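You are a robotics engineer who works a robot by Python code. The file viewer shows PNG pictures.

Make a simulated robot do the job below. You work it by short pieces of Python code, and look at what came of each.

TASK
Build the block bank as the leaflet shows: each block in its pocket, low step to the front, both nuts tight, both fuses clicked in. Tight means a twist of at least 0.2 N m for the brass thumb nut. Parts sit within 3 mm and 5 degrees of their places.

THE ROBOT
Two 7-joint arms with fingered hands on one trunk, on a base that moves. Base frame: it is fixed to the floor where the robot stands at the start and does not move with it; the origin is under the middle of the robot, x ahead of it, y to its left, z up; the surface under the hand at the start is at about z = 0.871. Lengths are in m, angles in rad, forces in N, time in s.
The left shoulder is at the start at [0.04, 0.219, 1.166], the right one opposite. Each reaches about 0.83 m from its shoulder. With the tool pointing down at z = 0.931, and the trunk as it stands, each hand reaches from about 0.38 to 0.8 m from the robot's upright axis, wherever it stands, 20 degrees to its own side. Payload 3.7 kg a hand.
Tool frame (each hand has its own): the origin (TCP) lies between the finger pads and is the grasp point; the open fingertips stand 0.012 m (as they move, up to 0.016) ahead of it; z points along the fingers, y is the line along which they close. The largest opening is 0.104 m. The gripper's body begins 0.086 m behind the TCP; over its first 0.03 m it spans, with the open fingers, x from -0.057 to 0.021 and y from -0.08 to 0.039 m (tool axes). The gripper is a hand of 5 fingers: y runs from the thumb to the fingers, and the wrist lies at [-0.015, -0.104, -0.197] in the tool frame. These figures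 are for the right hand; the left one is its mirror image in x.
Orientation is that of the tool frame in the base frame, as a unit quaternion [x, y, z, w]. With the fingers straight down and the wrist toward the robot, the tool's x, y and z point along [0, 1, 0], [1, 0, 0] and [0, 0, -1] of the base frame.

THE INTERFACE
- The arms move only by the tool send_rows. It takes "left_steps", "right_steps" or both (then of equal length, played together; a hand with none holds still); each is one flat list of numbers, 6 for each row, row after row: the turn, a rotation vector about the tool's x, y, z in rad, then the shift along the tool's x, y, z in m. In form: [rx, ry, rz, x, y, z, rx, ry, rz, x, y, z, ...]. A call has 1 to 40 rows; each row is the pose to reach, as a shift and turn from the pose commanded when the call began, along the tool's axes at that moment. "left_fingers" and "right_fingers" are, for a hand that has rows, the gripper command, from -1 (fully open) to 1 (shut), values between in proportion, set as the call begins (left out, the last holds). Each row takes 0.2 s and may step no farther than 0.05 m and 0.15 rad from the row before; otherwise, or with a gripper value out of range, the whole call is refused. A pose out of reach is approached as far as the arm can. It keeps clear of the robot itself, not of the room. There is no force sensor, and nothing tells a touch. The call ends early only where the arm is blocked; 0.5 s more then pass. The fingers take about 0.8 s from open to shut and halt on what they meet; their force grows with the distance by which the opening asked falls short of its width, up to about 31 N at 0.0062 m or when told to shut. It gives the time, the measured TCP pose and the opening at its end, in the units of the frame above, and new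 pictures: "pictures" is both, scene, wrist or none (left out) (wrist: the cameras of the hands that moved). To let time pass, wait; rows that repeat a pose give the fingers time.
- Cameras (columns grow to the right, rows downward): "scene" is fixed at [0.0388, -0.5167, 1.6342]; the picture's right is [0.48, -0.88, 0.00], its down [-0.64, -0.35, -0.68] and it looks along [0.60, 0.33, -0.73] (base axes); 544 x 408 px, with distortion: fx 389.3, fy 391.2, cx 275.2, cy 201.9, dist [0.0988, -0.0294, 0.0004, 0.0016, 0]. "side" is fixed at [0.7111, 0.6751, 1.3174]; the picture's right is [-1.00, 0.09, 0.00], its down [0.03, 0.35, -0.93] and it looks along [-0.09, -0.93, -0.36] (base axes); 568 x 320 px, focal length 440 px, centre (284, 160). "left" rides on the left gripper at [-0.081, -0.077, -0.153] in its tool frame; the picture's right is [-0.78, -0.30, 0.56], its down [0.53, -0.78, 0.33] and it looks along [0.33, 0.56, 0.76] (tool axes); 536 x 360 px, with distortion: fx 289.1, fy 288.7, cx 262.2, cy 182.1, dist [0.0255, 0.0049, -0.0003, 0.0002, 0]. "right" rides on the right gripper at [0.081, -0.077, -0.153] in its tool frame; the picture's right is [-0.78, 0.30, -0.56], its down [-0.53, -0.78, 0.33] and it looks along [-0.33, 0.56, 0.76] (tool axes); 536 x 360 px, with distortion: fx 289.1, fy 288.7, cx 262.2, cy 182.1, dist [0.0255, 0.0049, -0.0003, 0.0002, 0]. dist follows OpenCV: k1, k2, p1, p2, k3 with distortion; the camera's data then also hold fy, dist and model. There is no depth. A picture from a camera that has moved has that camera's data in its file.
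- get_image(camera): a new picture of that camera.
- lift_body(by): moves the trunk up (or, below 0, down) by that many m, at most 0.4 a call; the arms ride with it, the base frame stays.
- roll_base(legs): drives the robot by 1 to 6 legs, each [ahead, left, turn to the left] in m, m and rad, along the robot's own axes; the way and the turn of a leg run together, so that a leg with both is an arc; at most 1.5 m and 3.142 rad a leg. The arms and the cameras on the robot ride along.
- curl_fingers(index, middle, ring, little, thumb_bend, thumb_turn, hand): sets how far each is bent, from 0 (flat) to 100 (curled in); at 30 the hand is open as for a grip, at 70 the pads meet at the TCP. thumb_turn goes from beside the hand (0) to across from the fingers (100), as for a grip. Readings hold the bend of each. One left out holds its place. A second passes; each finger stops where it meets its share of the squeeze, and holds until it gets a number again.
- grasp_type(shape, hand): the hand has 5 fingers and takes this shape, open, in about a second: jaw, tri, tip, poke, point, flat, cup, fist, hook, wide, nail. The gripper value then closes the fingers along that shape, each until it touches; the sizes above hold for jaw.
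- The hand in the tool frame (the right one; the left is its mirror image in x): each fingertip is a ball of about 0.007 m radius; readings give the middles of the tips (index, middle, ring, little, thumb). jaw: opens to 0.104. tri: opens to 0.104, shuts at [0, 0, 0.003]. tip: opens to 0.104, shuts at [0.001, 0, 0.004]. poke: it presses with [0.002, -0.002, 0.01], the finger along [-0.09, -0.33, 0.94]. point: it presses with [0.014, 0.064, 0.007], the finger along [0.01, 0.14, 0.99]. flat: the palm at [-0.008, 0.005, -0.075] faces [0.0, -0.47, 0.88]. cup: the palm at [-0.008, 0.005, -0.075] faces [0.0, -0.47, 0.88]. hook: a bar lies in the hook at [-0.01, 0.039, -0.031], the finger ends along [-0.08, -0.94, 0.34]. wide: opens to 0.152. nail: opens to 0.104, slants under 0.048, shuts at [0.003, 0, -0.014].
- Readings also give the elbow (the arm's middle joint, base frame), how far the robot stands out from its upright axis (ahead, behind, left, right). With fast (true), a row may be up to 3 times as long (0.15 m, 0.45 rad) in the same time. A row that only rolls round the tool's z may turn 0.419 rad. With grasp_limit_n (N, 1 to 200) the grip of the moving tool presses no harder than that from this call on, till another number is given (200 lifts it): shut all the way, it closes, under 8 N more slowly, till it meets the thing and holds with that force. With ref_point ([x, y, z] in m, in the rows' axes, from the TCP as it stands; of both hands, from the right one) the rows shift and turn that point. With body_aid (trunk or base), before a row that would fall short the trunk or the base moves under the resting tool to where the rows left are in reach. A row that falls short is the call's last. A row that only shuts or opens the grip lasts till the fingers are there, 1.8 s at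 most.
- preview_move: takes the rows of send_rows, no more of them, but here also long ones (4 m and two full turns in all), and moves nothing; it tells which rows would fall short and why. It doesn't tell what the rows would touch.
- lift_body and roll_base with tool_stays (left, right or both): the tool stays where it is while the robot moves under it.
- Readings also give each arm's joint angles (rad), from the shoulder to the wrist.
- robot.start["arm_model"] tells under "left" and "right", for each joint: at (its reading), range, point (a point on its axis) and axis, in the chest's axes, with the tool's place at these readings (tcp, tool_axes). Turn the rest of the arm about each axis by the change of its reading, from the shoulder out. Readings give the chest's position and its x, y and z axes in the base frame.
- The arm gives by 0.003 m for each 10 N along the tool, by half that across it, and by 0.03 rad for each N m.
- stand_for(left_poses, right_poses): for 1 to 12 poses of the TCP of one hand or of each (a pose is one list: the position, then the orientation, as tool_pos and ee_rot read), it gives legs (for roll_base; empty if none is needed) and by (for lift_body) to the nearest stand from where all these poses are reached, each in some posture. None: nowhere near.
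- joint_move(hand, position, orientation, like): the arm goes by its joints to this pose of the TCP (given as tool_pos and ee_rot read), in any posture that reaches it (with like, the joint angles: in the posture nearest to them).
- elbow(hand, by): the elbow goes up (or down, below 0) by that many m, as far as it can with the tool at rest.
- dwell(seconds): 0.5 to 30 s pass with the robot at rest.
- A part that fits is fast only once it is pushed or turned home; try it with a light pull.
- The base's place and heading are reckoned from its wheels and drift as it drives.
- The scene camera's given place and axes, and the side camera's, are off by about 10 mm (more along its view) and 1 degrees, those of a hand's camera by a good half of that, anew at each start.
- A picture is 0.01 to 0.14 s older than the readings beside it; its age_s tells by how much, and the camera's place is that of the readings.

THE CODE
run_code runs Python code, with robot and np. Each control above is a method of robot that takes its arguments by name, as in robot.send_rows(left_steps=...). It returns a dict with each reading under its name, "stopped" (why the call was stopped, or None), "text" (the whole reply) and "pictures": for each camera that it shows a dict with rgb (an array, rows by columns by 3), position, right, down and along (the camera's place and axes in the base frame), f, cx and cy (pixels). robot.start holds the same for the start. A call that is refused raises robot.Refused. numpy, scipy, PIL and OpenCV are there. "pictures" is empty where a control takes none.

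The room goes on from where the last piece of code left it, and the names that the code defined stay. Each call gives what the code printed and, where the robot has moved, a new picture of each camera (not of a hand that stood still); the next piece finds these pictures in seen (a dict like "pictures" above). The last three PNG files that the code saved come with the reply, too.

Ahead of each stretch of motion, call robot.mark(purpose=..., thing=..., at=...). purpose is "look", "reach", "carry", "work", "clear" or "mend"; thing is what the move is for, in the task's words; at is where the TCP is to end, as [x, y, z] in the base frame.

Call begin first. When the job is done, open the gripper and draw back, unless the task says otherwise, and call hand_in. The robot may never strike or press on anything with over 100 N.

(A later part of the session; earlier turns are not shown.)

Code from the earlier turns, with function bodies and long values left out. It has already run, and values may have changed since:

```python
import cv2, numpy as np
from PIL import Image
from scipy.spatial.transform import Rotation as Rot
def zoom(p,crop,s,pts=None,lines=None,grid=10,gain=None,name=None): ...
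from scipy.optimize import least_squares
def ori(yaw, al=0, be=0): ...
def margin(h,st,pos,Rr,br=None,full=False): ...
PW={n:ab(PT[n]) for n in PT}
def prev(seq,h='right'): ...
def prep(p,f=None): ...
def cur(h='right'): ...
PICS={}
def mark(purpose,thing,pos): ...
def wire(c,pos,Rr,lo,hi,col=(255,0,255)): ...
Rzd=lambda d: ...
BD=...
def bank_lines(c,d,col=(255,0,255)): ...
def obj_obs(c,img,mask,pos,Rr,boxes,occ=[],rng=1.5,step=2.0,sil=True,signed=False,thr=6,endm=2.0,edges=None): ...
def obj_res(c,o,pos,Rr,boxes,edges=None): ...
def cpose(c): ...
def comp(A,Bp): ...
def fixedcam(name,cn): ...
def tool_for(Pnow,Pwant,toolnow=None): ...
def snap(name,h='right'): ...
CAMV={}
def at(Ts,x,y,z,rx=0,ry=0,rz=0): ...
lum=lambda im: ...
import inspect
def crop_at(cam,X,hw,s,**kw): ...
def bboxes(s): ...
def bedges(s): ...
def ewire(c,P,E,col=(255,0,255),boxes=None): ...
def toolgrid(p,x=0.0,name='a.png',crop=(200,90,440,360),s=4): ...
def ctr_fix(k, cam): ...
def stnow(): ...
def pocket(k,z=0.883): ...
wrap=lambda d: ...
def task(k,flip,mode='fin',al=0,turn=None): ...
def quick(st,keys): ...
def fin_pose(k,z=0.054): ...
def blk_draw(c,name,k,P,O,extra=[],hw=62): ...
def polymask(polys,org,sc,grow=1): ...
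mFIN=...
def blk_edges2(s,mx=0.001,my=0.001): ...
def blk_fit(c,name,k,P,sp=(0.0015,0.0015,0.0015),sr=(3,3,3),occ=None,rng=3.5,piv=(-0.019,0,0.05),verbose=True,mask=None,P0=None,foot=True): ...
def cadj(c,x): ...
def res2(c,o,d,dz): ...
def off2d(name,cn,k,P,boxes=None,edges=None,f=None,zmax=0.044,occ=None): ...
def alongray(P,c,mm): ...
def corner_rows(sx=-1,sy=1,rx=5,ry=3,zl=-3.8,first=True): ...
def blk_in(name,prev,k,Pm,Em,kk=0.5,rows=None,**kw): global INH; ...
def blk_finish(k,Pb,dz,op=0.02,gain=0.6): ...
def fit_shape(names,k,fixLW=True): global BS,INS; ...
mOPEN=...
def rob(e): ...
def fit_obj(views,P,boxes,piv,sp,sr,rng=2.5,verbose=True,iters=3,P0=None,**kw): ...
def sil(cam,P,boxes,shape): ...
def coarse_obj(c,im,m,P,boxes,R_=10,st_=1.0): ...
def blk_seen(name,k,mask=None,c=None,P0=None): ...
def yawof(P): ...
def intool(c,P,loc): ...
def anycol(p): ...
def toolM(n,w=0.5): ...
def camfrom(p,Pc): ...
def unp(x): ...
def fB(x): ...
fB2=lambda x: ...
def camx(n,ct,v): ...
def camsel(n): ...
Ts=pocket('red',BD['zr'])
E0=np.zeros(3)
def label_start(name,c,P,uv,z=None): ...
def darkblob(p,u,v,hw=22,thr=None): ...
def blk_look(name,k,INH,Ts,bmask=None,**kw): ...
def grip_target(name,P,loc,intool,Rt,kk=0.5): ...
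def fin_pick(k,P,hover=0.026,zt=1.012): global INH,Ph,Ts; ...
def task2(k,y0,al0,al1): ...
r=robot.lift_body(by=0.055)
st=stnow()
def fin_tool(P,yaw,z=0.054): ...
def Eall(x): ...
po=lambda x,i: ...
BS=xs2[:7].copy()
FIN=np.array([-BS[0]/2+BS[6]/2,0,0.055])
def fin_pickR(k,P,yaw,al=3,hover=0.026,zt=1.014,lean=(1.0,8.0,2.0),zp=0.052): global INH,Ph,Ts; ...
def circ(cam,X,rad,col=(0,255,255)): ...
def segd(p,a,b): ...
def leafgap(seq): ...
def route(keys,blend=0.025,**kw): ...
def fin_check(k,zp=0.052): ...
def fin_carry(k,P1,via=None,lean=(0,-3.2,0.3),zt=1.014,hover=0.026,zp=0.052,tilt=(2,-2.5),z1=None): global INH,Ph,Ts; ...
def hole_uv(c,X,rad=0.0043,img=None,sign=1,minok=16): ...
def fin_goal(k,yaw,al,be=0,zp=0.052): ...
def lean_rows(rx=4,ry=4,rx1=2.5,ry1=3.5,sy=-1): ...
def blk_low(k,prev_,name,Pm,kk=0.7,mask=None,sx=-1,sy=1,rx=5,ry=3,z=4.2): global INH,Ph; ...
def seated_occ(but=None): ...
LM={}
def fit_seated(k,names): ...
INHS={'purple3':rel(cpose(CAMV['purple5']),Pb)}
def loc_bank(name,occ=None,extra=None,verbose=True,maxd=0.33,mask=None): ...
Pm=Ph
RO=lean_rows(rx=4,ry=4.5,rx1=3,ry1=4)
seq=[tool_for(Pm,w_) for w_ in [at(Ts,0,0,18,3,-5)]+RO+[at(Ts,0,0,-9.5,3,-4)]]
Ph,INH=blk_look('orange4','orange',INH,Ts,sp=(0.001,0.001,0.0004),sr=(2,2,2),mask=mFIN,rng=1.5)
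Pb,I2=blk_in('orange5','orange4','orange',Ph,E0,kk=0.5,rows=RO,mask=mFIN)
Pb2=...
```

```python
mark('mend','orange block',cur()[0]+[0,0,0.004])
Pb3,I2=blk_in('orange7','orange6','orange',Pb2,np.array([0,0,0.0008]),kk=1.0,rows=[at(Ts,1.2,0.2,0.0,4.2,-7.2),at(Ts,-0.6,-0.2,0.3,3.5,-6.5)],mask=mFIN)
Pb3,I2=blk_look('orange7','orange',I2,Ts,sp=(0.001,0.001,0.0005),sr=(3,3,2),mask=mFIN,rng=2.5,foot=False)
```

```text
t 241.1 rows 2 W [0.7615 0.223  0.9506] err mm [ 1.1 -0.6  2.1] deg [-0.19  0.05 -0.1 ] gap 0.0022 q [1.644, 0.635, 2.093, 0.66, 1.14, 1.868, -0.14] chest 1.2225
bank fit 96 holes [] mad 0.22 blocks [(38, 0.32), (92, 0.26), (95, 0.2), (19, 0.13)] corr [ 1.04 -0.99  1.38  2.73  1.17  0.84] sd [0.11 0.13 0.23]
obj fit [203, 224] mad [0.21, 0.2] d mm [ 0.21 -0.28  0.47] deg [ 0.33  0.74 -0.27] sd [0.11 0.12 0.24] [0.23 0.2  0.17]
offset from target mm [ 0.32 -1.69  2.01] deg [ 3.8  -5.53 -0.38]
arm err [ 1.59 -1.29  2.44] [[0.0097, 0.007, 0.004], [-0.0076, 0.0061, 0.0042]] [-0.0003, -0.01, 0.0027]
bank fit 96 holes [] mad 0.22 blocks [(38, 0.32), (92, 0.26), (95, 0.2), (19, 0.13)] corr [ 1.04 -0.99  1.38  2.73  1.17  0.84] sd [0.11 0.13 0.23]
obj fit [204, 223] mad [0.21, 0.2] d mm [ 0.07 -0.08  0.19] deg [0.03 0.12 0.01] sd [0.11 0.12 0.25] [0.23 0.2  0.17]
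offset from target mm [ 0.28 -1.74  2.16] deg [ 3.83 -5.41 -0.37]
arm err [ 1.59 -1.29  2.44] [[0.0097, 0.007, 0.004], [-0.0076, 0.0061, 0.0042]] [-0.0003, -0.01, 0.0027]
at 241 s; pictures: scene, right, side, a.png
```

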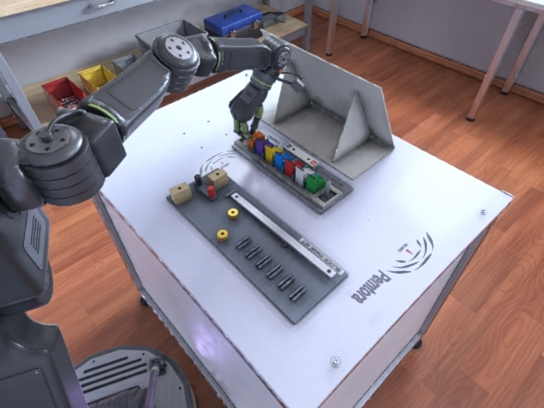

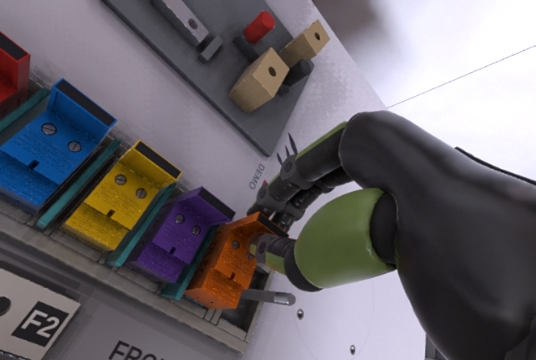

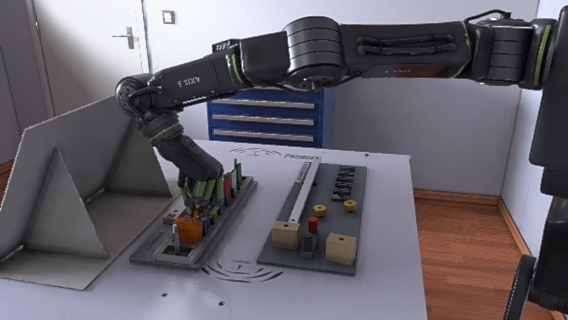

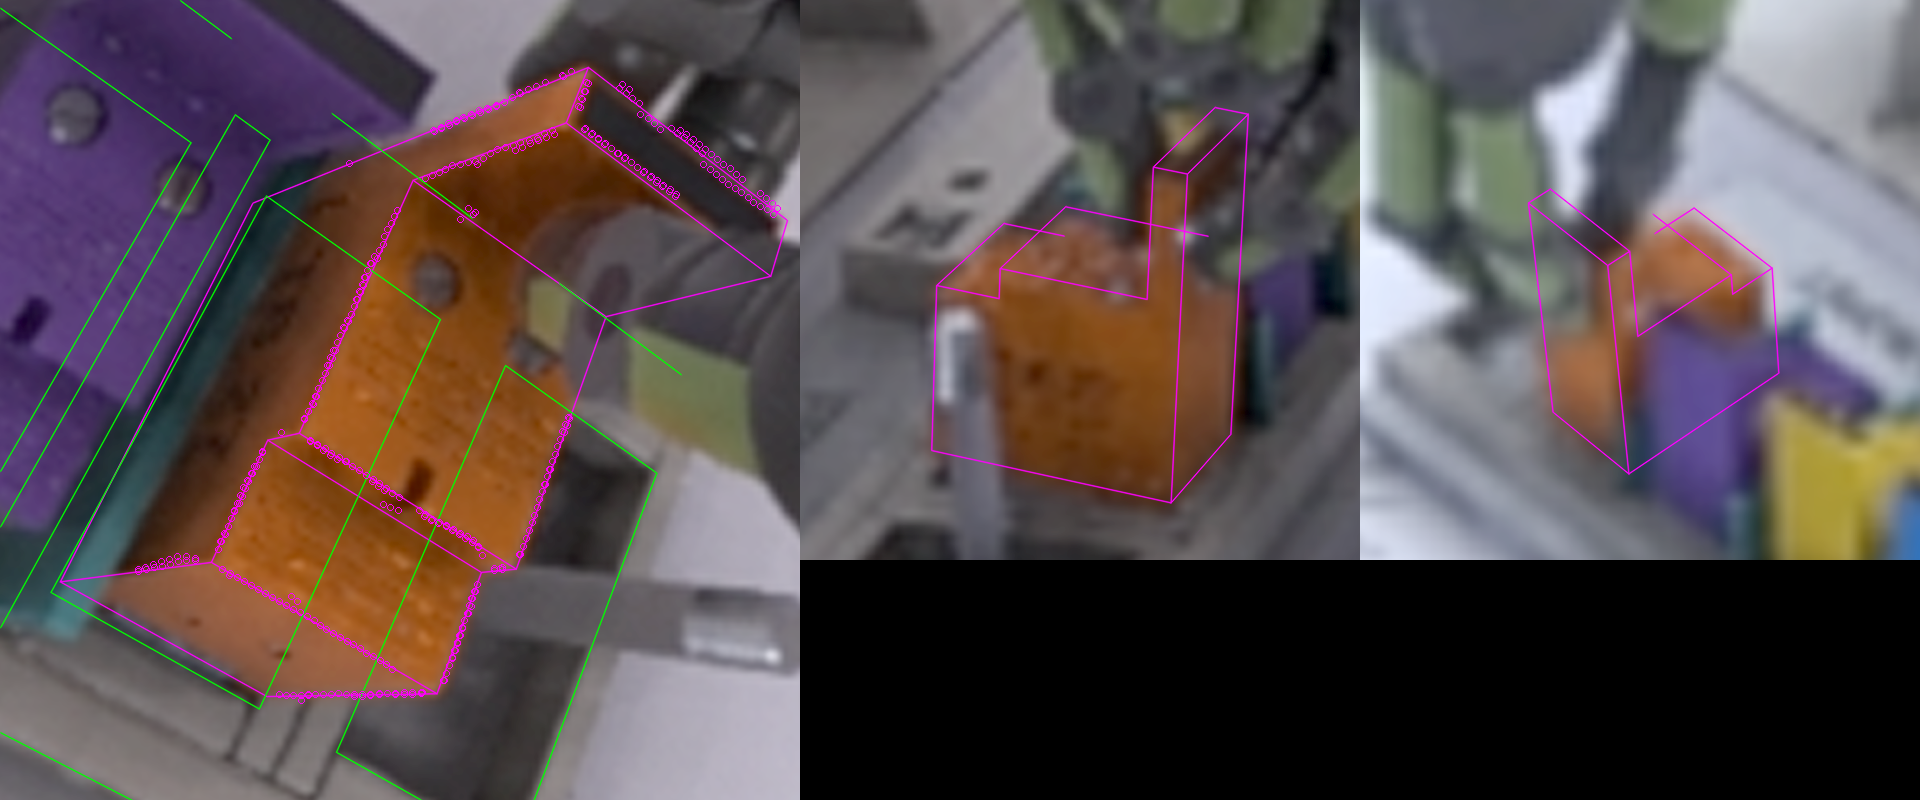

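```python
src=inspect.getsource(loc_bank).replace("for it in range(4):","for it in range(8):").replace("rng=2.0 if it==0 else 1.3","rng=(3.0,2.5,2,1.6,1.3,1.3,1.3,1.3)[it]").replace("rng=2.0 if it==0 else 1.2","rng=(3.0,2.5,2,1.6,1.2,1.2,1.2,1.2)[it]").replace("x[3:]/0.002]","x[3:]/0.003]")
exec(src)
for n in['orange5','orange6','orange7']:
    Pq,I3=blk_look(n,'orange',I2,Ts,sp=(0.001,0.001,0.0005),sr=(3,3,2),mask=mFIN,rng=3.5 if n!='orange7' else 1.5,foot=False);print(intool(CAMV[n],Pq,[FIN[0],0,0.052]))
c=CAMV['orange7'];zoom(c,(0,60,310,360),4,lines=bank_lines(c,BD,(0,255,0))+[l for k in LM for l in ewire(c,LM[k],bedges(BS),boxes=bboxes(BS)) if k in('blue','yellow','purple')],gain=0.6,grid=0,name='b.png')
```

```text
bank fit 100 holes [] mad 0.20 blocks [(68, 0.13), (148, 0.2), (106, 0.18), (32, 0.09)] corr [ 0.93  0.42  0.87  3.12 -0.18  2.82] sd [0.11 0.06 0.17]
obj fit [209, 227] mad [0.17, 0.21] d mm [-0.06 -0.1   0.42] deg [-2.12  0.94  0.6 ] sd [0.11 0.12 0.24] [0.22 0.19 0.16]
offset from target mm [ 1.88 -0.47 -1.32] deg [ 3.85 -6.22 -0.52]
arm err [ 2.48 -0.02 -1.8 ] [[0.0097, 0.007, 0.004], [-0.0076, 0.0061, 0.0042]] [-0.0003, -0.01, 0.0027]
[ 2.42 -1.32  3.55]
bank fit 100 holes [] mad 0.15 blocks [(63, 0.12), (147, 0.24), (124, 0.22), (32, 0.09)] corr [ 0.06 -0.1   1.15  1.06 -2.34  0.71] sd [0.1  0.06 0.17]
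obj fit [216, 222] mad [0.19, 0.17] d mm [ 0.01 -0.06  0.29] deg [-0.62 -0.79  0.31] sd [0.1  0.12 0.24] [0.23 0.2  0.16]
offset from target mm [ 1.69 -0.36 -1.95] deg [ 4.12 -7.44 -0.26]
arm err [ 1.23 -0.17 -2.87] [[0.0097, 0.007, 0.004], [-0.0076, 0.0061, 0.0042]] [-0.0003, -0.01, 0.0027]
[ 2.44 -1.33  3.7 ]
bank fit 96 holes [] mad 0.17 blocks [(64, 0.06), (148, 0.29), (119, 0.23), (29, 0.12)] corr [ 0.76  0.56  0.19 -0.52 -2.1   0.6 ] sd [0.11 0.07 0.18]
obj fit [209, 233] mad [0.22, 0.19] d mm [ 0.04 -0.04  0.1 ] deg [-0.01  0.06  0.02] sd [0.1  0.11 0.23] [0.22 0.19 0.15]
offset from target mm [ 0.15 -0.43  1.13] deg [ 3.63 -5.54 -0.35]
arm err [1.32 0.26 1.25] [[0.0097, 0.007, 0.004], [-0.0076, 0.0061, 0.0042]] [-0.0003, -0.01, 0.0027]
[ 2.46 -1.4   3.88]
at 241 s; pictures: a.png, b.png
```

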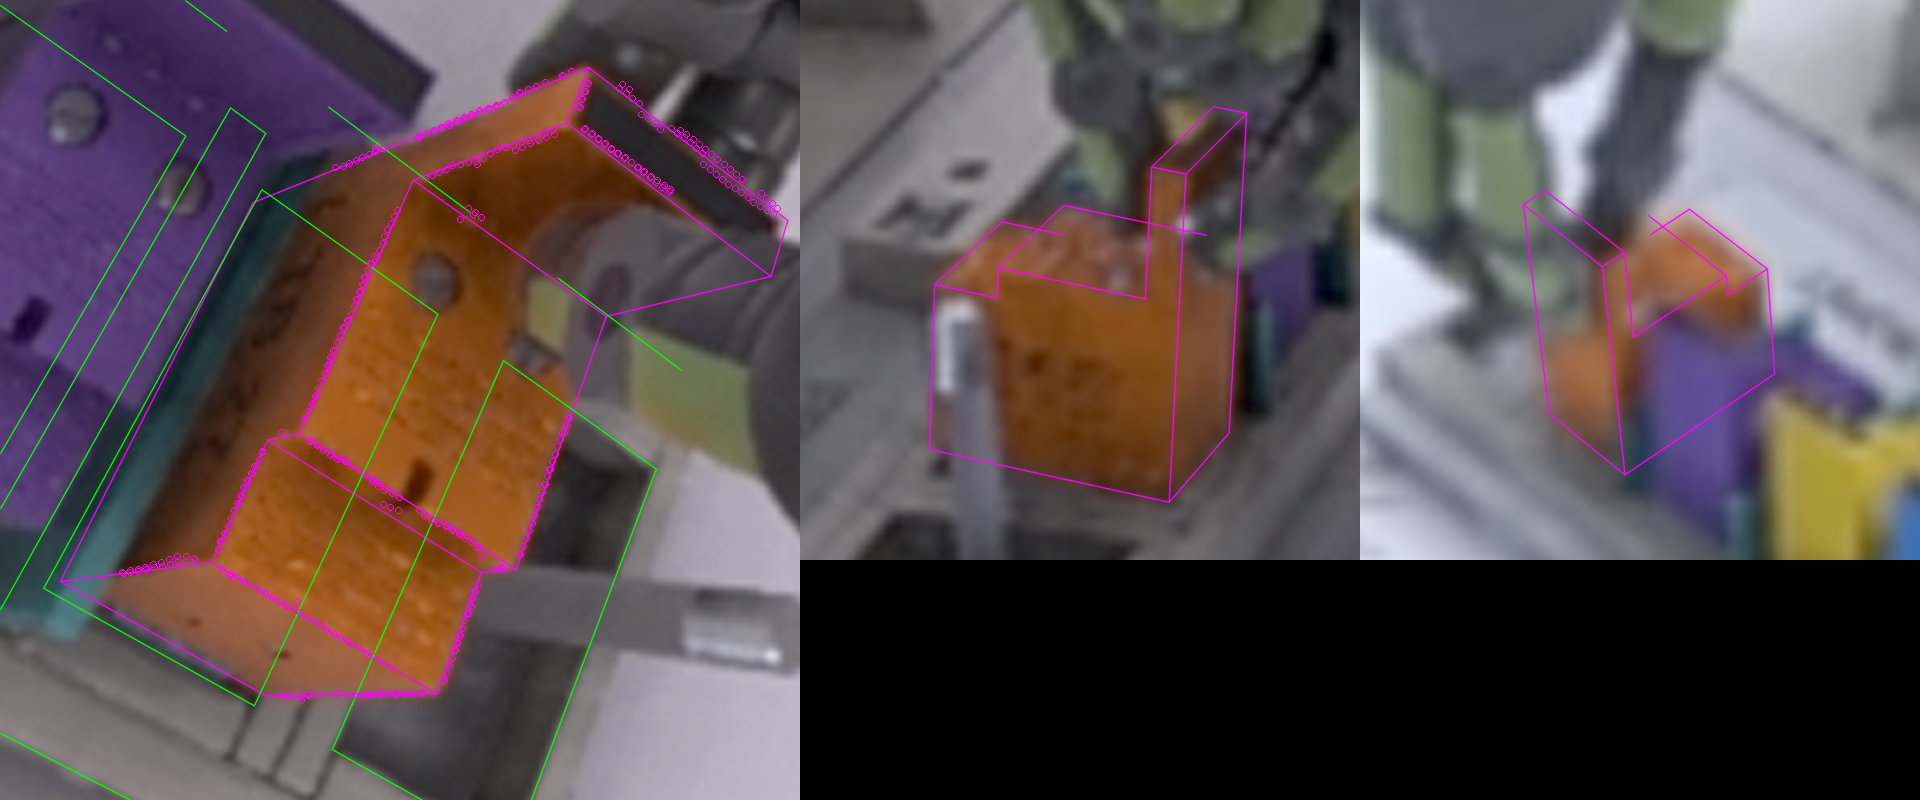

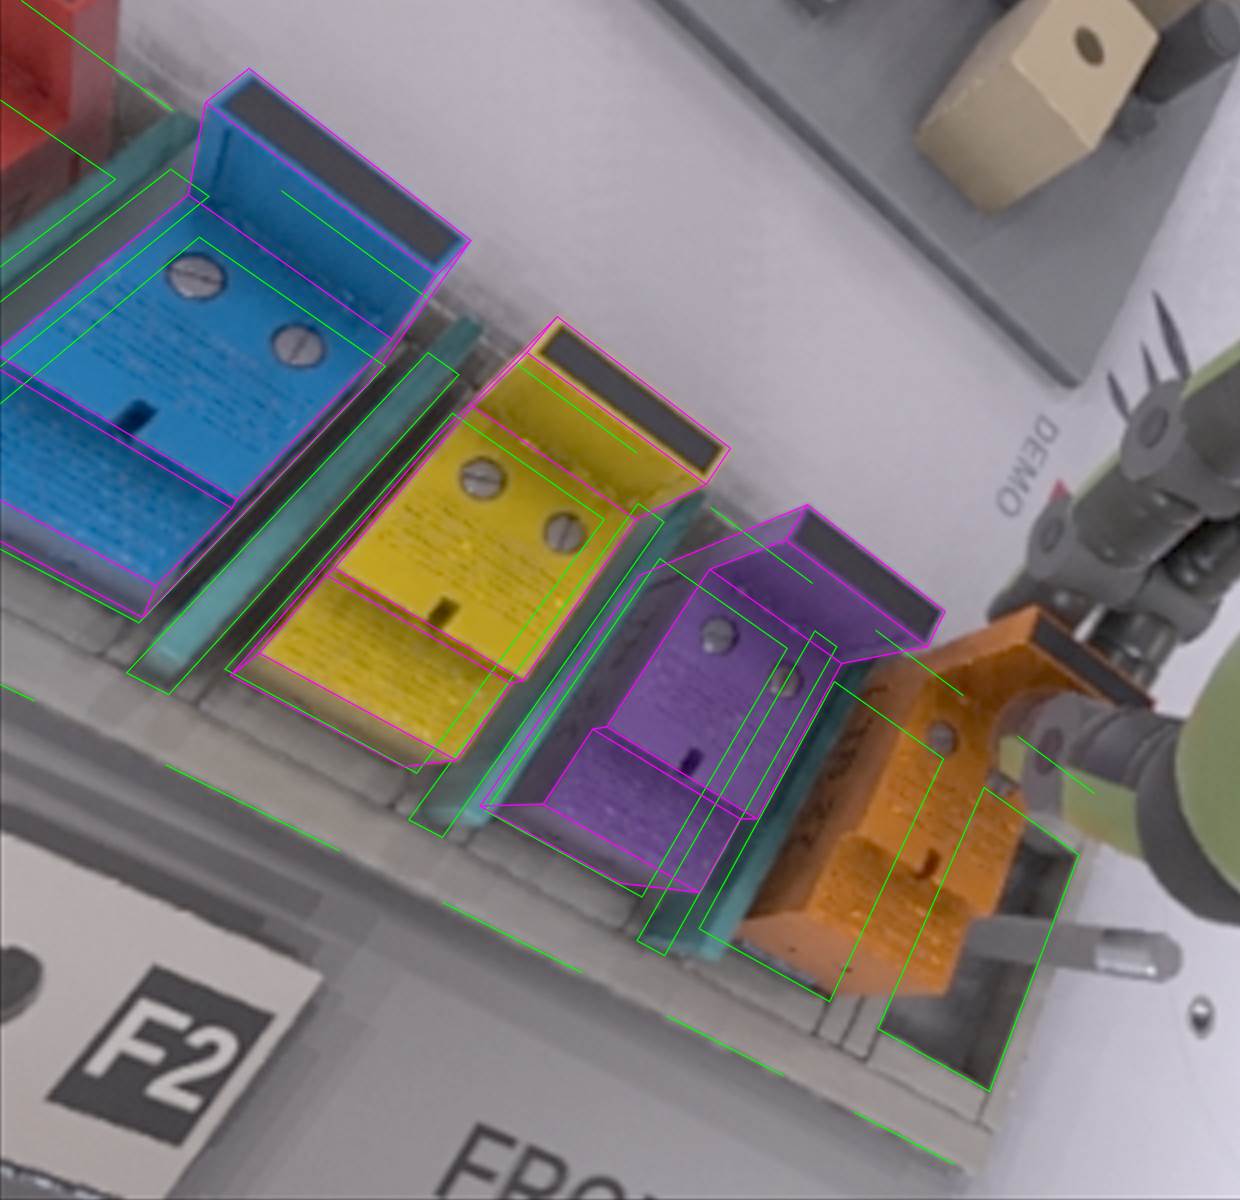

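```python
mark('carry','orange block',cur()[0]-[0,0,0.011])
Pb4,I2=blk_in('orange8','orange7','orange',Pq,E0,kk=0.0,rows=[at(Ts,-0.3,-0.3,-0.3,3.6,-5.5),at(Ts,-1.1,-0.3,-1.4,3.4,-5.2),at(Ts,-1.1,-0.3,-3.4,3.2,-4.8),at(Ts,-0.6,-0.2,-6,3.0,-4.6)],mask=mFIN)
```

```text
t 242.4 rows 4 W [0.7608 0.2237 0.9422] err mm [ 0.3 -0.6  0.4] deg [-0.12 -0.1   0.09] gap 0.0014 q [1.604, 0.656, 2.112, 0.597, 1.148, 1.883, -0.11] chest 1.2225
bank fit 108 holes [] mad 0.20 blocks [(65, 0.07), (155, 0.24), (112, 0.14), (30, 0.12)] corr [ 1.14  1.09  0.09 -0.56 -3.1   0.75] sd [0.1  0.06 0.17]
obj fit [232, 235] mad [0.2, 0.2] d mm [ 0.27  0.17 -0.06] deg [-0.71 -0.82  0.77] sd [0.1  0.11 0.23] [0.22 0.19 0.15]
offset from target mm [ 0.44  0.17 -6.6 ] deg [ 2.3  -5.57  0.82]
arm err [1.28 0.78 0.28] [[0.0097, 0.007, 0.004], [-0.0076, 0.0061, 0.0042]] [-0.0003, -0.01, 0.0027]
at 242 s; pictures: scene, right, side, a.png
```

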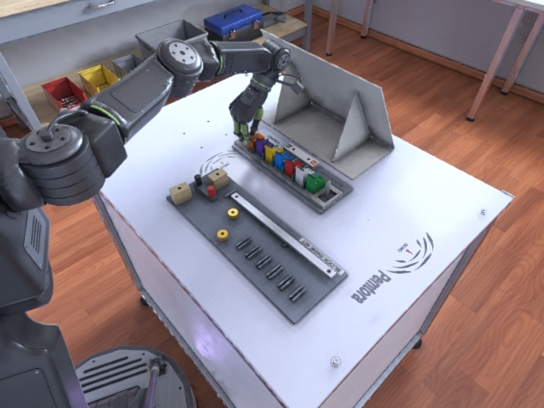

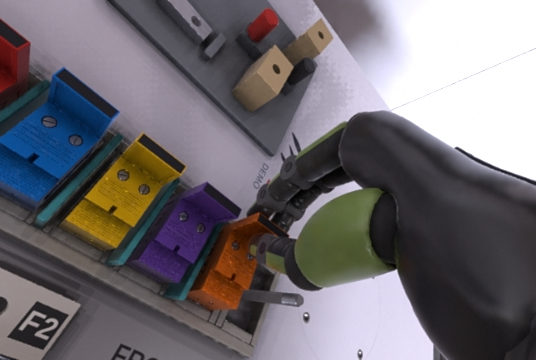

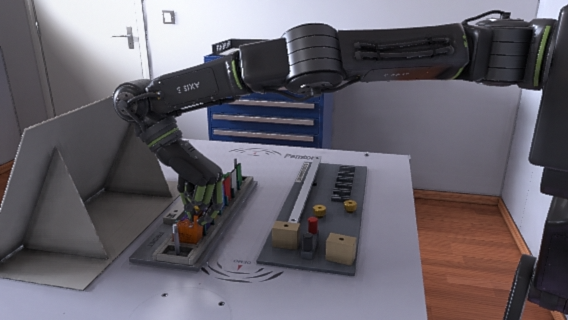

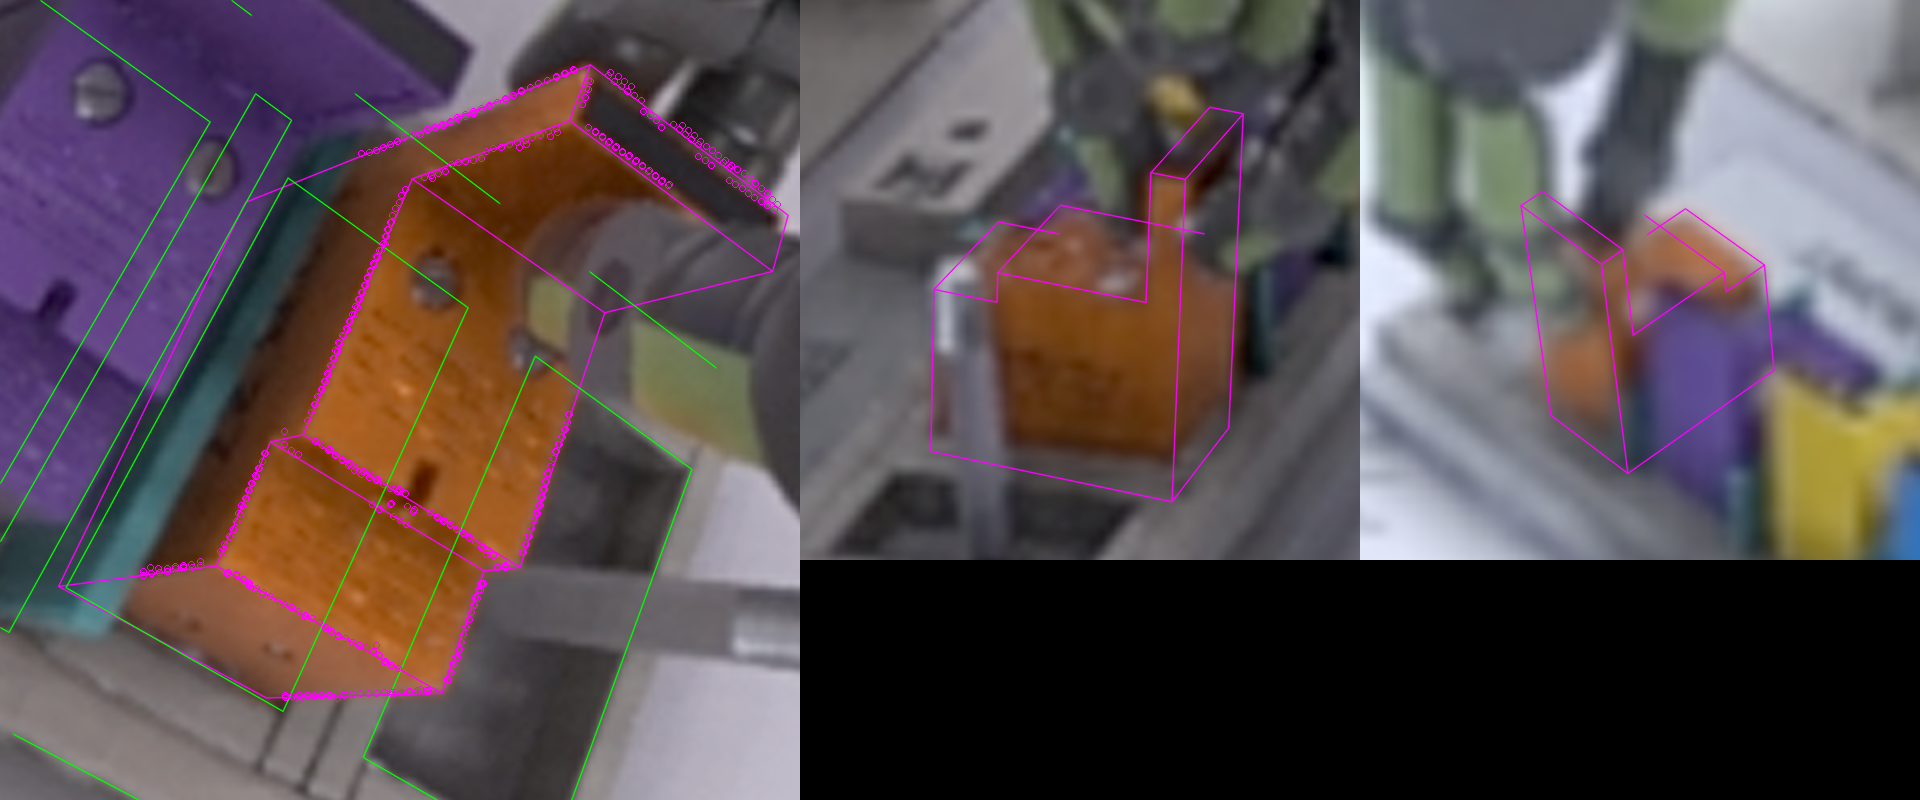

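```python
blk_finish('orange',Pb4,0.0025,gain=0.0)
CAMV['oranger']=loc_bank('oranger',mask=mOPEN);fit_seated('orange',['oranger'])
ims=[crop_at(CAMV[n],np.array([0.575,0.16,0.90]),75,6,gain=0.6) for n in['yellow3','purple3']]
Image.fromarray(np.hstack(ims)).save('a.png')
ims=[crop_at(fixedcam('oranger','side'),np.array([0.565,0.16,0.90]),55,8,gain=0.6),crop_at(fixedcam('green1','scene'),np.array([0.565,0.14,0.90]),44,10,gain=0.7)]
Image.fromarray(np.hstack(ims)).save('b.png')
```

```text
t 242.9 rows 2 W [0.7617 0.2234 0.9394] err mm [ 1.2 -0.9  0.1] deg [-0.03 -0.17  0.09] gap 0.0015 q [1.599, 0.658, 2.115, 0.592, 1.15, 1.881, -0.108] chest 1.2225
t 244.4 rows 1 W [0.7617 0.2232 0.9391] err mm [ 1.2 -1.1 -0.2] deg [-0.03 -0.17  0.09] gap 0.0198 q [1.599, 0.658, 2.115, 0.59, 1.15, 1.881, -0.108] chest 1.2225
bank fit 116 holes [] mad 0.20 blocks [(93, 0.09), (165, 0.26), (121, 0.13), (31, 0.17)] corr [ 0.74  1.15  0.18 -1.82 -3.28  1.14] sd [0.09 0.05 0.16]
obj fit [166] mad [0.19] d mm [-0.56  0.21 -0.92] deg [ 0.14 -0.2   0.21] sd [0.17 0.26 0.32] [0.24 0.24 0.26]
orange offset from target mm [ -0.56   0.21 -12.41] deg [ 0.14 -0.2   0.21]
at 244 s; pictures: scene, right, side, a.png, b.png
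```

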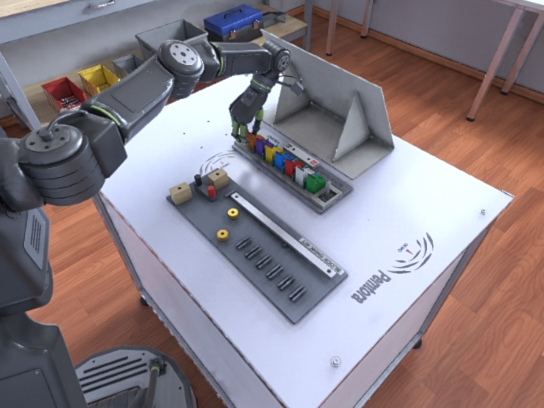

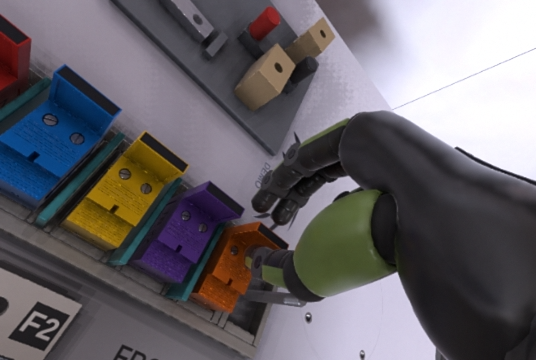

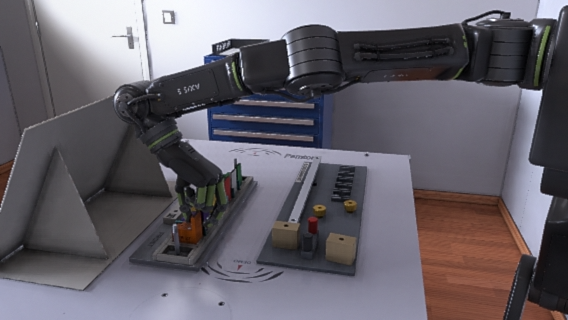

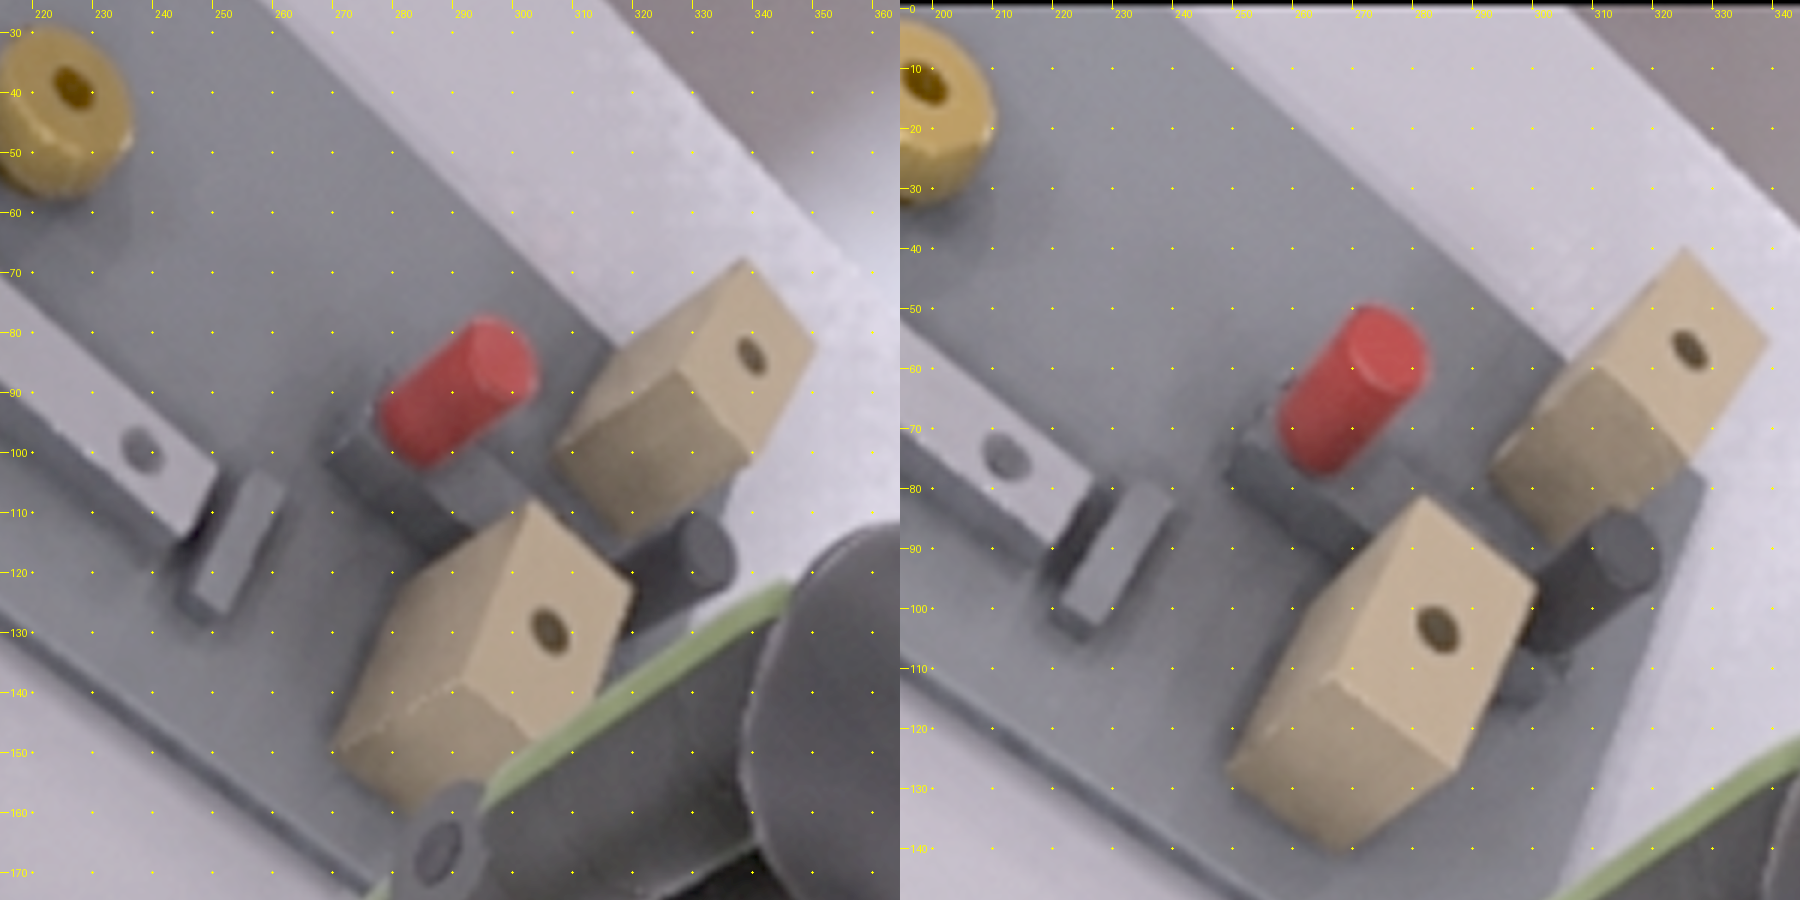

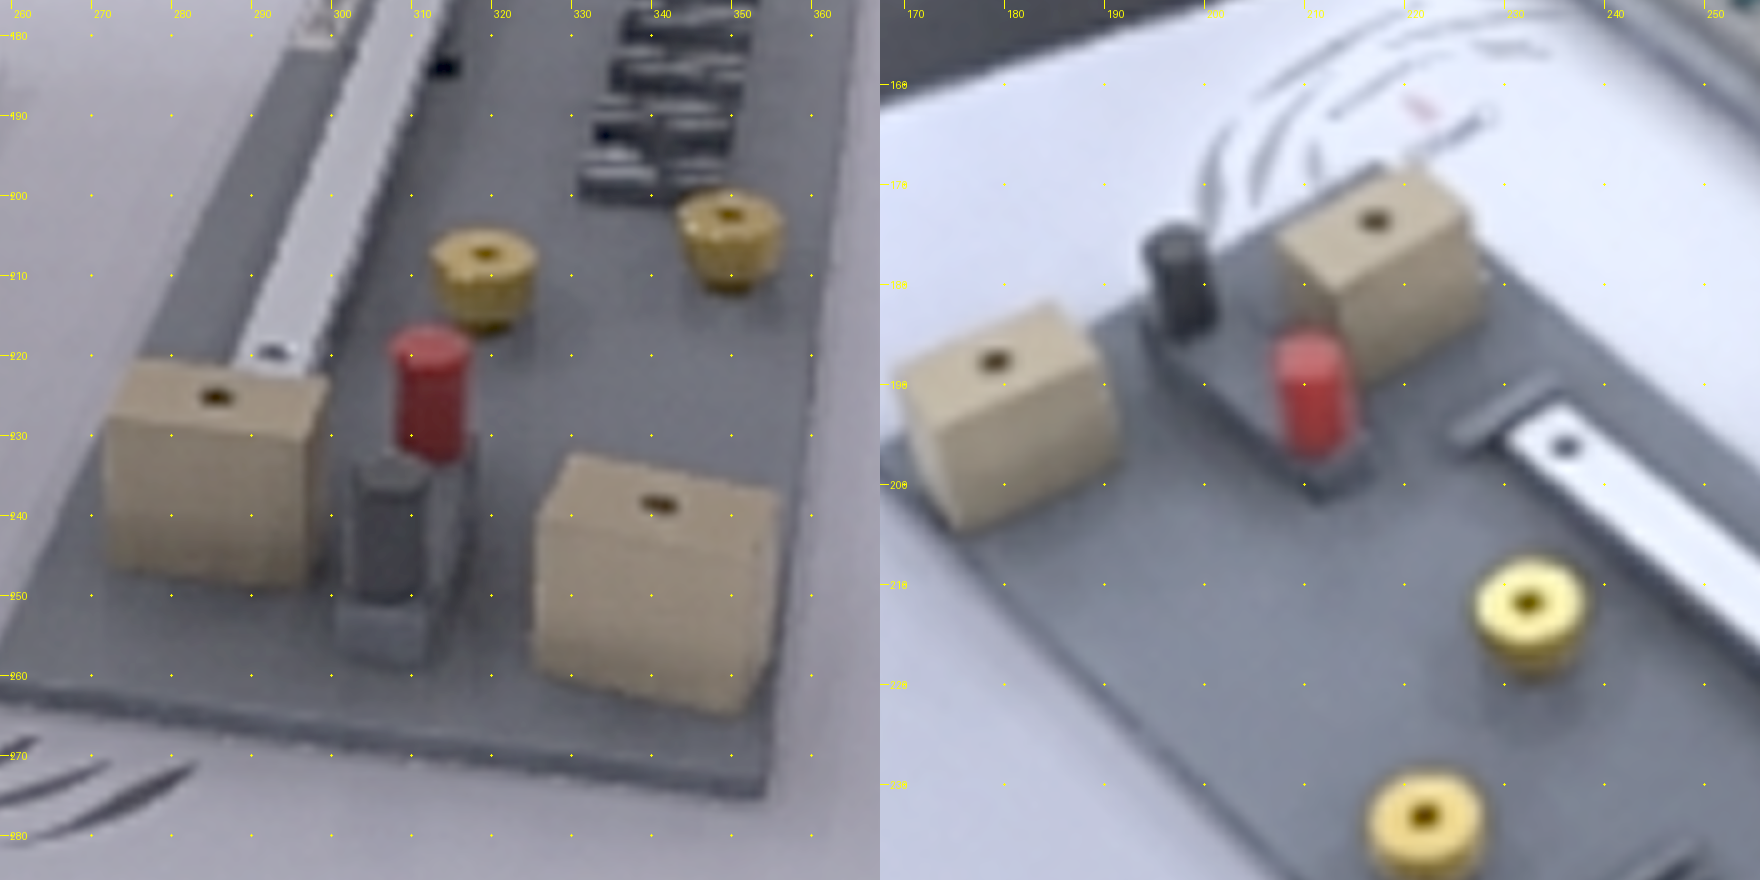

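```python
for n in['d1h','d1g0','oranger']:print(n,PICS[n]['r']['right_finger_gap'],PICS[n]['r']['right_bend'],PICS[n]['r']['right_fingertips'])
tan_=lambda im:im[...,0]-im[...,2]
EBS=np.array([0.046,0.027,0.040]);ebox=lambda s:[(np.array([-s[0]/2,-s[1]/2,-s[2]]),np.array([s[0]/2,s[1]/2,0]))]
EB={k:(PW[k]+[0,-0.0014,0],Rzd(y)) for k,y in(('eb1',-3),('eb2',-10))}
vs=['yellow3','purple3','purple4','purple5','orange3','orange4']
for n in vs:CAMV[n]=loc_bank(n,mask=mFIN|cv2.dilate(sil(CAMV[n],comp(cpose(CAMV[n]),INHS['purple3']),bboxes(BS),(360,536)),np.ones((15,15),np.uint8)),verbose=False) if 0 else CAMV[n]
cams=[(CAMV[n],mFIN) for n in vs]+[(fixedcam('oranger','side'),None)]
FOCC=[(np.array([0.570,0.155,0]),Rot.identity(),[-0.009,-0.009,0.87],[0.009,0.009,0.921]),(np.array([0.570,0.213,0]),Rot.identity(),[-0.009,-0.009,0.87],[0.009,0.009,0.921]),(np.array([0.570,0.184,0]),Rot.identity(),[-0.011,-0.042,0.87],[0.011,0.042,0.893])]
x=np.r_[EBS,[*EB['eb1'][0],np.radians(-3)],[*EB['eb2'][0],np.radians(-10)]];x0=x.copy()
po=lambda x,i:(x[3+4*i:6+4*i],Rot.from_euler('z',x[6+4*i]))
IM=[(prep(c,tan_),prep(c,lum)) for c,m in cams]
for it,rg in enumerate((4,3,2,1.3,1.2)):
    O=[(j,i,obj_obs(c,IM[j][it>2],m,*po(x,i),ebox(x[:3]),FOCC+[(*po(x,1-i),*ebox(x[:3])[0])],rng=rg,step=1.5,sil=it<=2,signed=it<=2,thr=4 if it<=2 else 6,endm=1.5)) for j,(c,m) in enumerate(cams) for i in(0,1)]
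    x=least_squares(lambda x:np.concatenate([rob(obj_res(cams[j][0],o,*po(x,i),ebox(x[:3]))/0.3)*(1 if j==len(vs) else 0.5) for j,i,o in O]+[(x-x0)/np.r_[[0.002 if it else 1e-5]*3,[0.005,0.005,0.002,0.2]*2]]),x,x_scale=0.001).x
print(x[:3],po(x,0)[0],np.degrees(x[6]),po(x,1)[0],np.degrees(x[10]));print([(j,i,len(o['ids']),round(float(np.median(np.abs(obj_res(cams[j][0],o,*po(x,i),ebox(x[:3]))))),2)) for j,i,o in O if len(o['ids'])])
EBS=x[:3].copy();EB={'eb1':po(x,0),'eb2':po(x,1)}
ims=[crop_at(c,np.array([0.565,0.195,0.90]),hw,320/hw,gain=0.6,grid=0,lines=[l for k in EB for l in wire(c,*EB[k],*ebox(EBS)[0])]) for c,hw in((CAMV['purple3'],64),(CAMV['orange4'],64),(cams[-1][0],50))]
Image.fromarray(np.hstack(ims)).save('a.png')
for k,yaws in(('eb1',(-3,177)),('eb2',(-10,170))):
    print(k,[[round(float(margin('right',st,EB[k][0]+[0,0,dz],ori(y,al),1)),2) for dz in(-0.006,0.07)] for y in yaws for al in(0,-8)])
```

```text
d1h 0.02 [63.0, 62.0, 95.0, 96.0, 62.0, 100.0] [[0.0087, 0.0159, 0.0041], [-0.0084, 0.0158, 0.0041], [-0.0243, -0.0062, -0.0547], [-0.0362, -0.008, -0.0609], [0.0, -0.0197, 0.0036]]
d1g0 0.0168 [63.0, 63.0, 95.0, 96.0, 63.0, 100.0] [[0.0087, 0.0149, 0.0037], [-0.0089, 0.0145, 0.0036], [-0.0243, -0.0062, -0.0547], [-0.0379, -0.0079, -0.061], [-0.0008, -0.0157, 0.0031]]
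oranger 0.0198 [62.0, 62.0, 96.0, 97.0, 62.0, 100.0] [[0.0088, 0.0173, 0.0041], [-0.0084, 0.0176, 0.0036], [-0.0253, -0.0066, -0.0557], [-0.0379, -0.0069, -0.0639], [-0.0005, -0.0183, 0.0032]]
[0.0459 0.0268 0.0385] [0.6144 0.1825 0.9189] -1.0107371219709784 [0.5128 0.2069 0.9184] -9.380085299842186
[(0, 0, 97, 0.14), (0, 1, 100, 0.22), (1, 0, 134, 0.27), (1, 1, 104, 0.35), (2, 0, 143, 0.12), (2, 1, 96, 0.18), (3, 0, 143, 0.24), (3, 1, 106, 0.23), (4, 0, 141, 0.3), (4, 1, 102, 0.44), (5, 0, 155, 0.24), (5, 1, 111, 0.33), (6, 0, 66, 0.14), (6, 1, 68, 0.23)]
eb1 [[0.18, 0.11], [0.13, 0.03], [0.64, 0.58], [0.4, 0.5]]
eb2 [[-0.02, -0.11], [-0.03, -0.15], [0.59, 0.53], [0.71, 0.64]]
at 244 s; pictures: a.png
```

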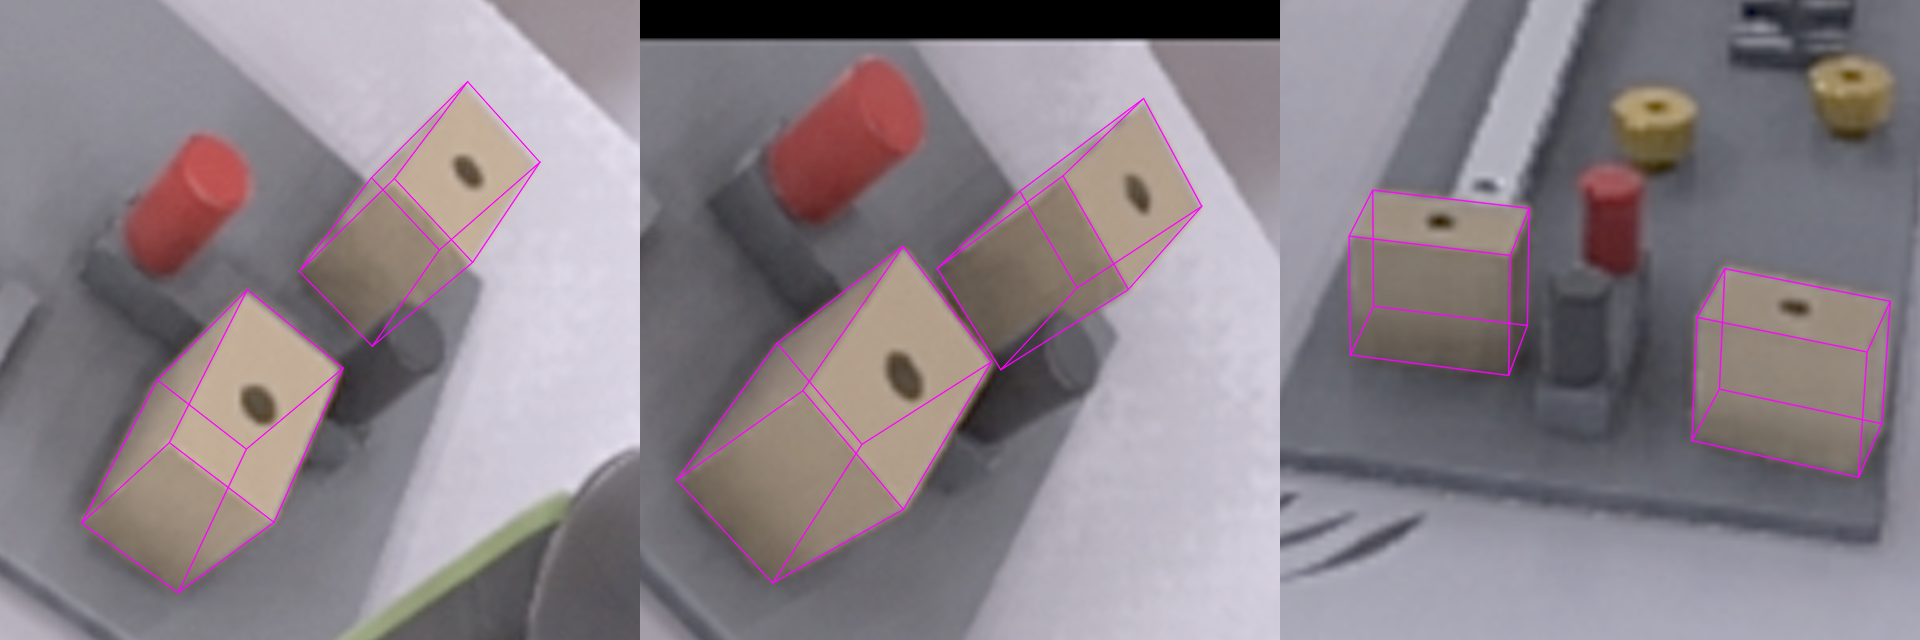

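```python
import inspect
print(sorted(PICS.keys())[-60:])
print(list(PICS.keys())[-25:])
snap('now0')
a=np.array(zoom(PICS['now0']['side'],(0,0,568,320),2.2,grid=0));Image.fromarray(a).save('a.png')
b=np.array(zoom(PICS['now0']['scene'],(150,60,450,300),4,grid=20));Image.fromarray(b).save('b.png')
c=np.array(zoom(PICS['orange3']['right'],(0,0,536,360),2.2,grid=0));Image.fromarray(c).save('c.png')
print(cur(), st, PW, EB, EBS)
print({k:v for k,v in r.items() if k not in('pictures','text')})
```

```text
['d4s', 'd5a', 'd5b', 'd5g0', 'd5g1', 'd5s', 'd6a', 'd6b', 'd6g0', 'd6g1', 'd6s', 'd6z', 'green0', 'green1', 'green2', 'green3', 'green4', 'green5', 'greend', 'greenr', 'orange1', 'orange2', 'orange3', 'orange4', 'orange5', 'orange6', 'orange7', 'orange8', 'oranged', 'oranger', 'purple1', 'purple2', 'purple3', 'purple4', 'purple5', 'purpled', 'purpler', 'red0', 'red1', 'red2', 'red3', 'red4', 'red5', 'redd', 'redr', 'white0', 'white1', 'white2', 'white3', 'white4', 'white5', 'whited', 'whiter', 'yellow1', 'yellow2', 'yellow3', 'yellow4', 'yellow5', 'yellowd', 'yellowr']
['greenr', 'yellow1', 'yellow2', 'yellow3', 'yellow4', 'yellow5', 'yellowd', 'yellowr', 'purple1', 'purple2', 'purple3', 'purple4', 'purple5', 'purpled', 'purpler', 'orange1', 'orange2', 'orange3', 'orange4', 'orange5', 'orange6', 'orange7', 'orange8', 'oranged', 'oranger']
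(array([0.7605, 0.2243, 0.9393]), Rotation.from_matrix(array([[ 0.0417, -0.9978,  0.0513],
                            [-0.9908, -0.0347,  0.1309],
                            [-0.1289, -0.0563, -0.9901]]))) (np.float64(0.06271306955670553), np.float64(0.12583852268847046), np.float64(65.62183577058732), 1.2195) {'D1f': array([ 0.5623, -0.0167,  0.9138]), 'D1n': array([ 0.5053, -0.0162,  0.9139]), 'D2f': array([ 0.5622, -0.0523,  0.9138]), 'D2n': array([ 0.5046, -0.0519,  0.914 ]), 'D6f': array([ 0.5611, -0.1954,  0.9137]), 'D6n': array([ 0.503 , -0.195 ,  0.9138]), 'F1': array([0.8521, 0.0752, 0.897 ]), 'F2': array([0.8525, 0.135 , 0.897 ]), 'bFL': array([0.8707, 0.286 , 0.8815]), 'bFR': array([ 0.8681, -0.0751,  0.8815]), 'bNR': array([ 0.7392, -0.0741,  0.8815]), 'barL': array([0.6159, 0.1088, 0.8894]), 'barR': array([ 0.613 , -0.21  ,  0.9013]), 'bolt': array([ 0.4879, -0.3401,  0.8755]), 'dot2': array([0.6788, 0.3525, 0.8711]), 'eb1': array([0.6147, 0.1839, 0.9187]), 'eb2': array([0.5131, 0.2086, 0.9187]), 'fb': array([0.5707, 0.2114, 0.9201]), 'fr': array([0.5699, 0.1537, 0.9204]), 'nut1': array([0.5692, 0.0658, 0.9001]), 'nut2': array([0.5093, 0.0306, 0.9001]), 'sL': array([0.7886, 0.2651, 0.9444]), 'sR': array([ 0.7859, -0.0541,  0.9443]), 'tFL': array([0.655 , 0.2424, 0.8779]), 'tFR': array([ 0.6508, -0.2349,  0.878 ]), 'tNL': array([0.4865, 0.2431, 0.878 ]), 'tNR': array([ 0.4826, -0.2342,  0.878 ]), 'dot1': array([0.7724, 0.4449, 0.8712]), 'dot3': array([0.6795, 0.4457, 0.8711]), 'bolt2': array([0.4977, 0.5854, 0.8701])} {'eb1': (array([0.6144, 0.1825, 0.9189]), Rotation.from_matrix(array([[ 0.9998,  0.0176,  0.    ],
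                            [-0.0176,  0.9998, -0.    ],
                            [-0.    ,  0.    ,  1.    ]]))), 'eb2': (array([0.5128, 0.2069, 0.9184]), Rotation.from_matrix(array([[ 0.9866,  0.163 ,  0.    ],
                            [-0.163 ,  0.9866, -0.    ],
                            [-0.    ,  0.    ,  1.    ]])))} [0.0459 0.0268 0.0385]
{'stopped': None, 't': 244.4, 'left_tool_pos': [0.3817, 0.5872, 1.2471], 'left_ee_rot': [0.416, 0.884, 0.21, 0.027], 'left_finger_gap': 0.1036, 'left_shape': 'jaw', 'left_bend': [30.0, 30.0, 30.0, 30.0, 30.0, 97.0], 'left_fingertips': [[-0.006, 0.0589, 0.0024], [0.0104, 0.0592, 0.0039], [0.0281, 0.0602, 0.0], [0.0432, 0.057, -0.0193], [0.0002, -0.0588, 0.0017]], 'left_joint angles': [1.62, 0.52, -1.065, 1.812, 0.763, -1.587, 0.859], 'left_elbow': [0.0139, 0.573, 1.2434], 'right_tool_pos': [0.7722, -0.0153, 0.9391], 'right_ee_rot': [-0.612, 0.788, 0.016, 0.069], 'right_finger_gap': 0.0198, 'right_shape': 'tri', 'right_bend': [62.0, 62.0, 96.0, 97.0, 62.0, 100.0], 'right_fingertips': [[0.0088, 0.0173, 0.0041], [-0.0084, 0.0176, 0.0036], [-0.0253, -0.0066, -0.0557], [-0.0379, -0.0069, -0.0639], [-0.0005, -0.0183, 0.0032]], 'right_joint angles': [1.599, 0.658, 2.115, 0.59, 1.15, 1.881, -0.108], 'right_elbow': [0.5826, 0.0228, 1.2189], "right joints allow a turn about the tool's z of": [4.538, -3.84], 'trunk travel left (down, up)': [-0.457, 0.014], 'robot x, y, heading': [0.0746, 0.0914, 0.855], 'stands out': [0.643, 0.298, 0.433, 0.744], 'chest position': [0.0771, 0.0922, 1.2225], 'chest axes': [[0.6564, 0.7544, -0.0029], [-0.7544, 0.6564, 0.0016], [0.0031, 0.0011, 1.0]]}
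at 244 s; pictures: a.png, b.png, c.png
```

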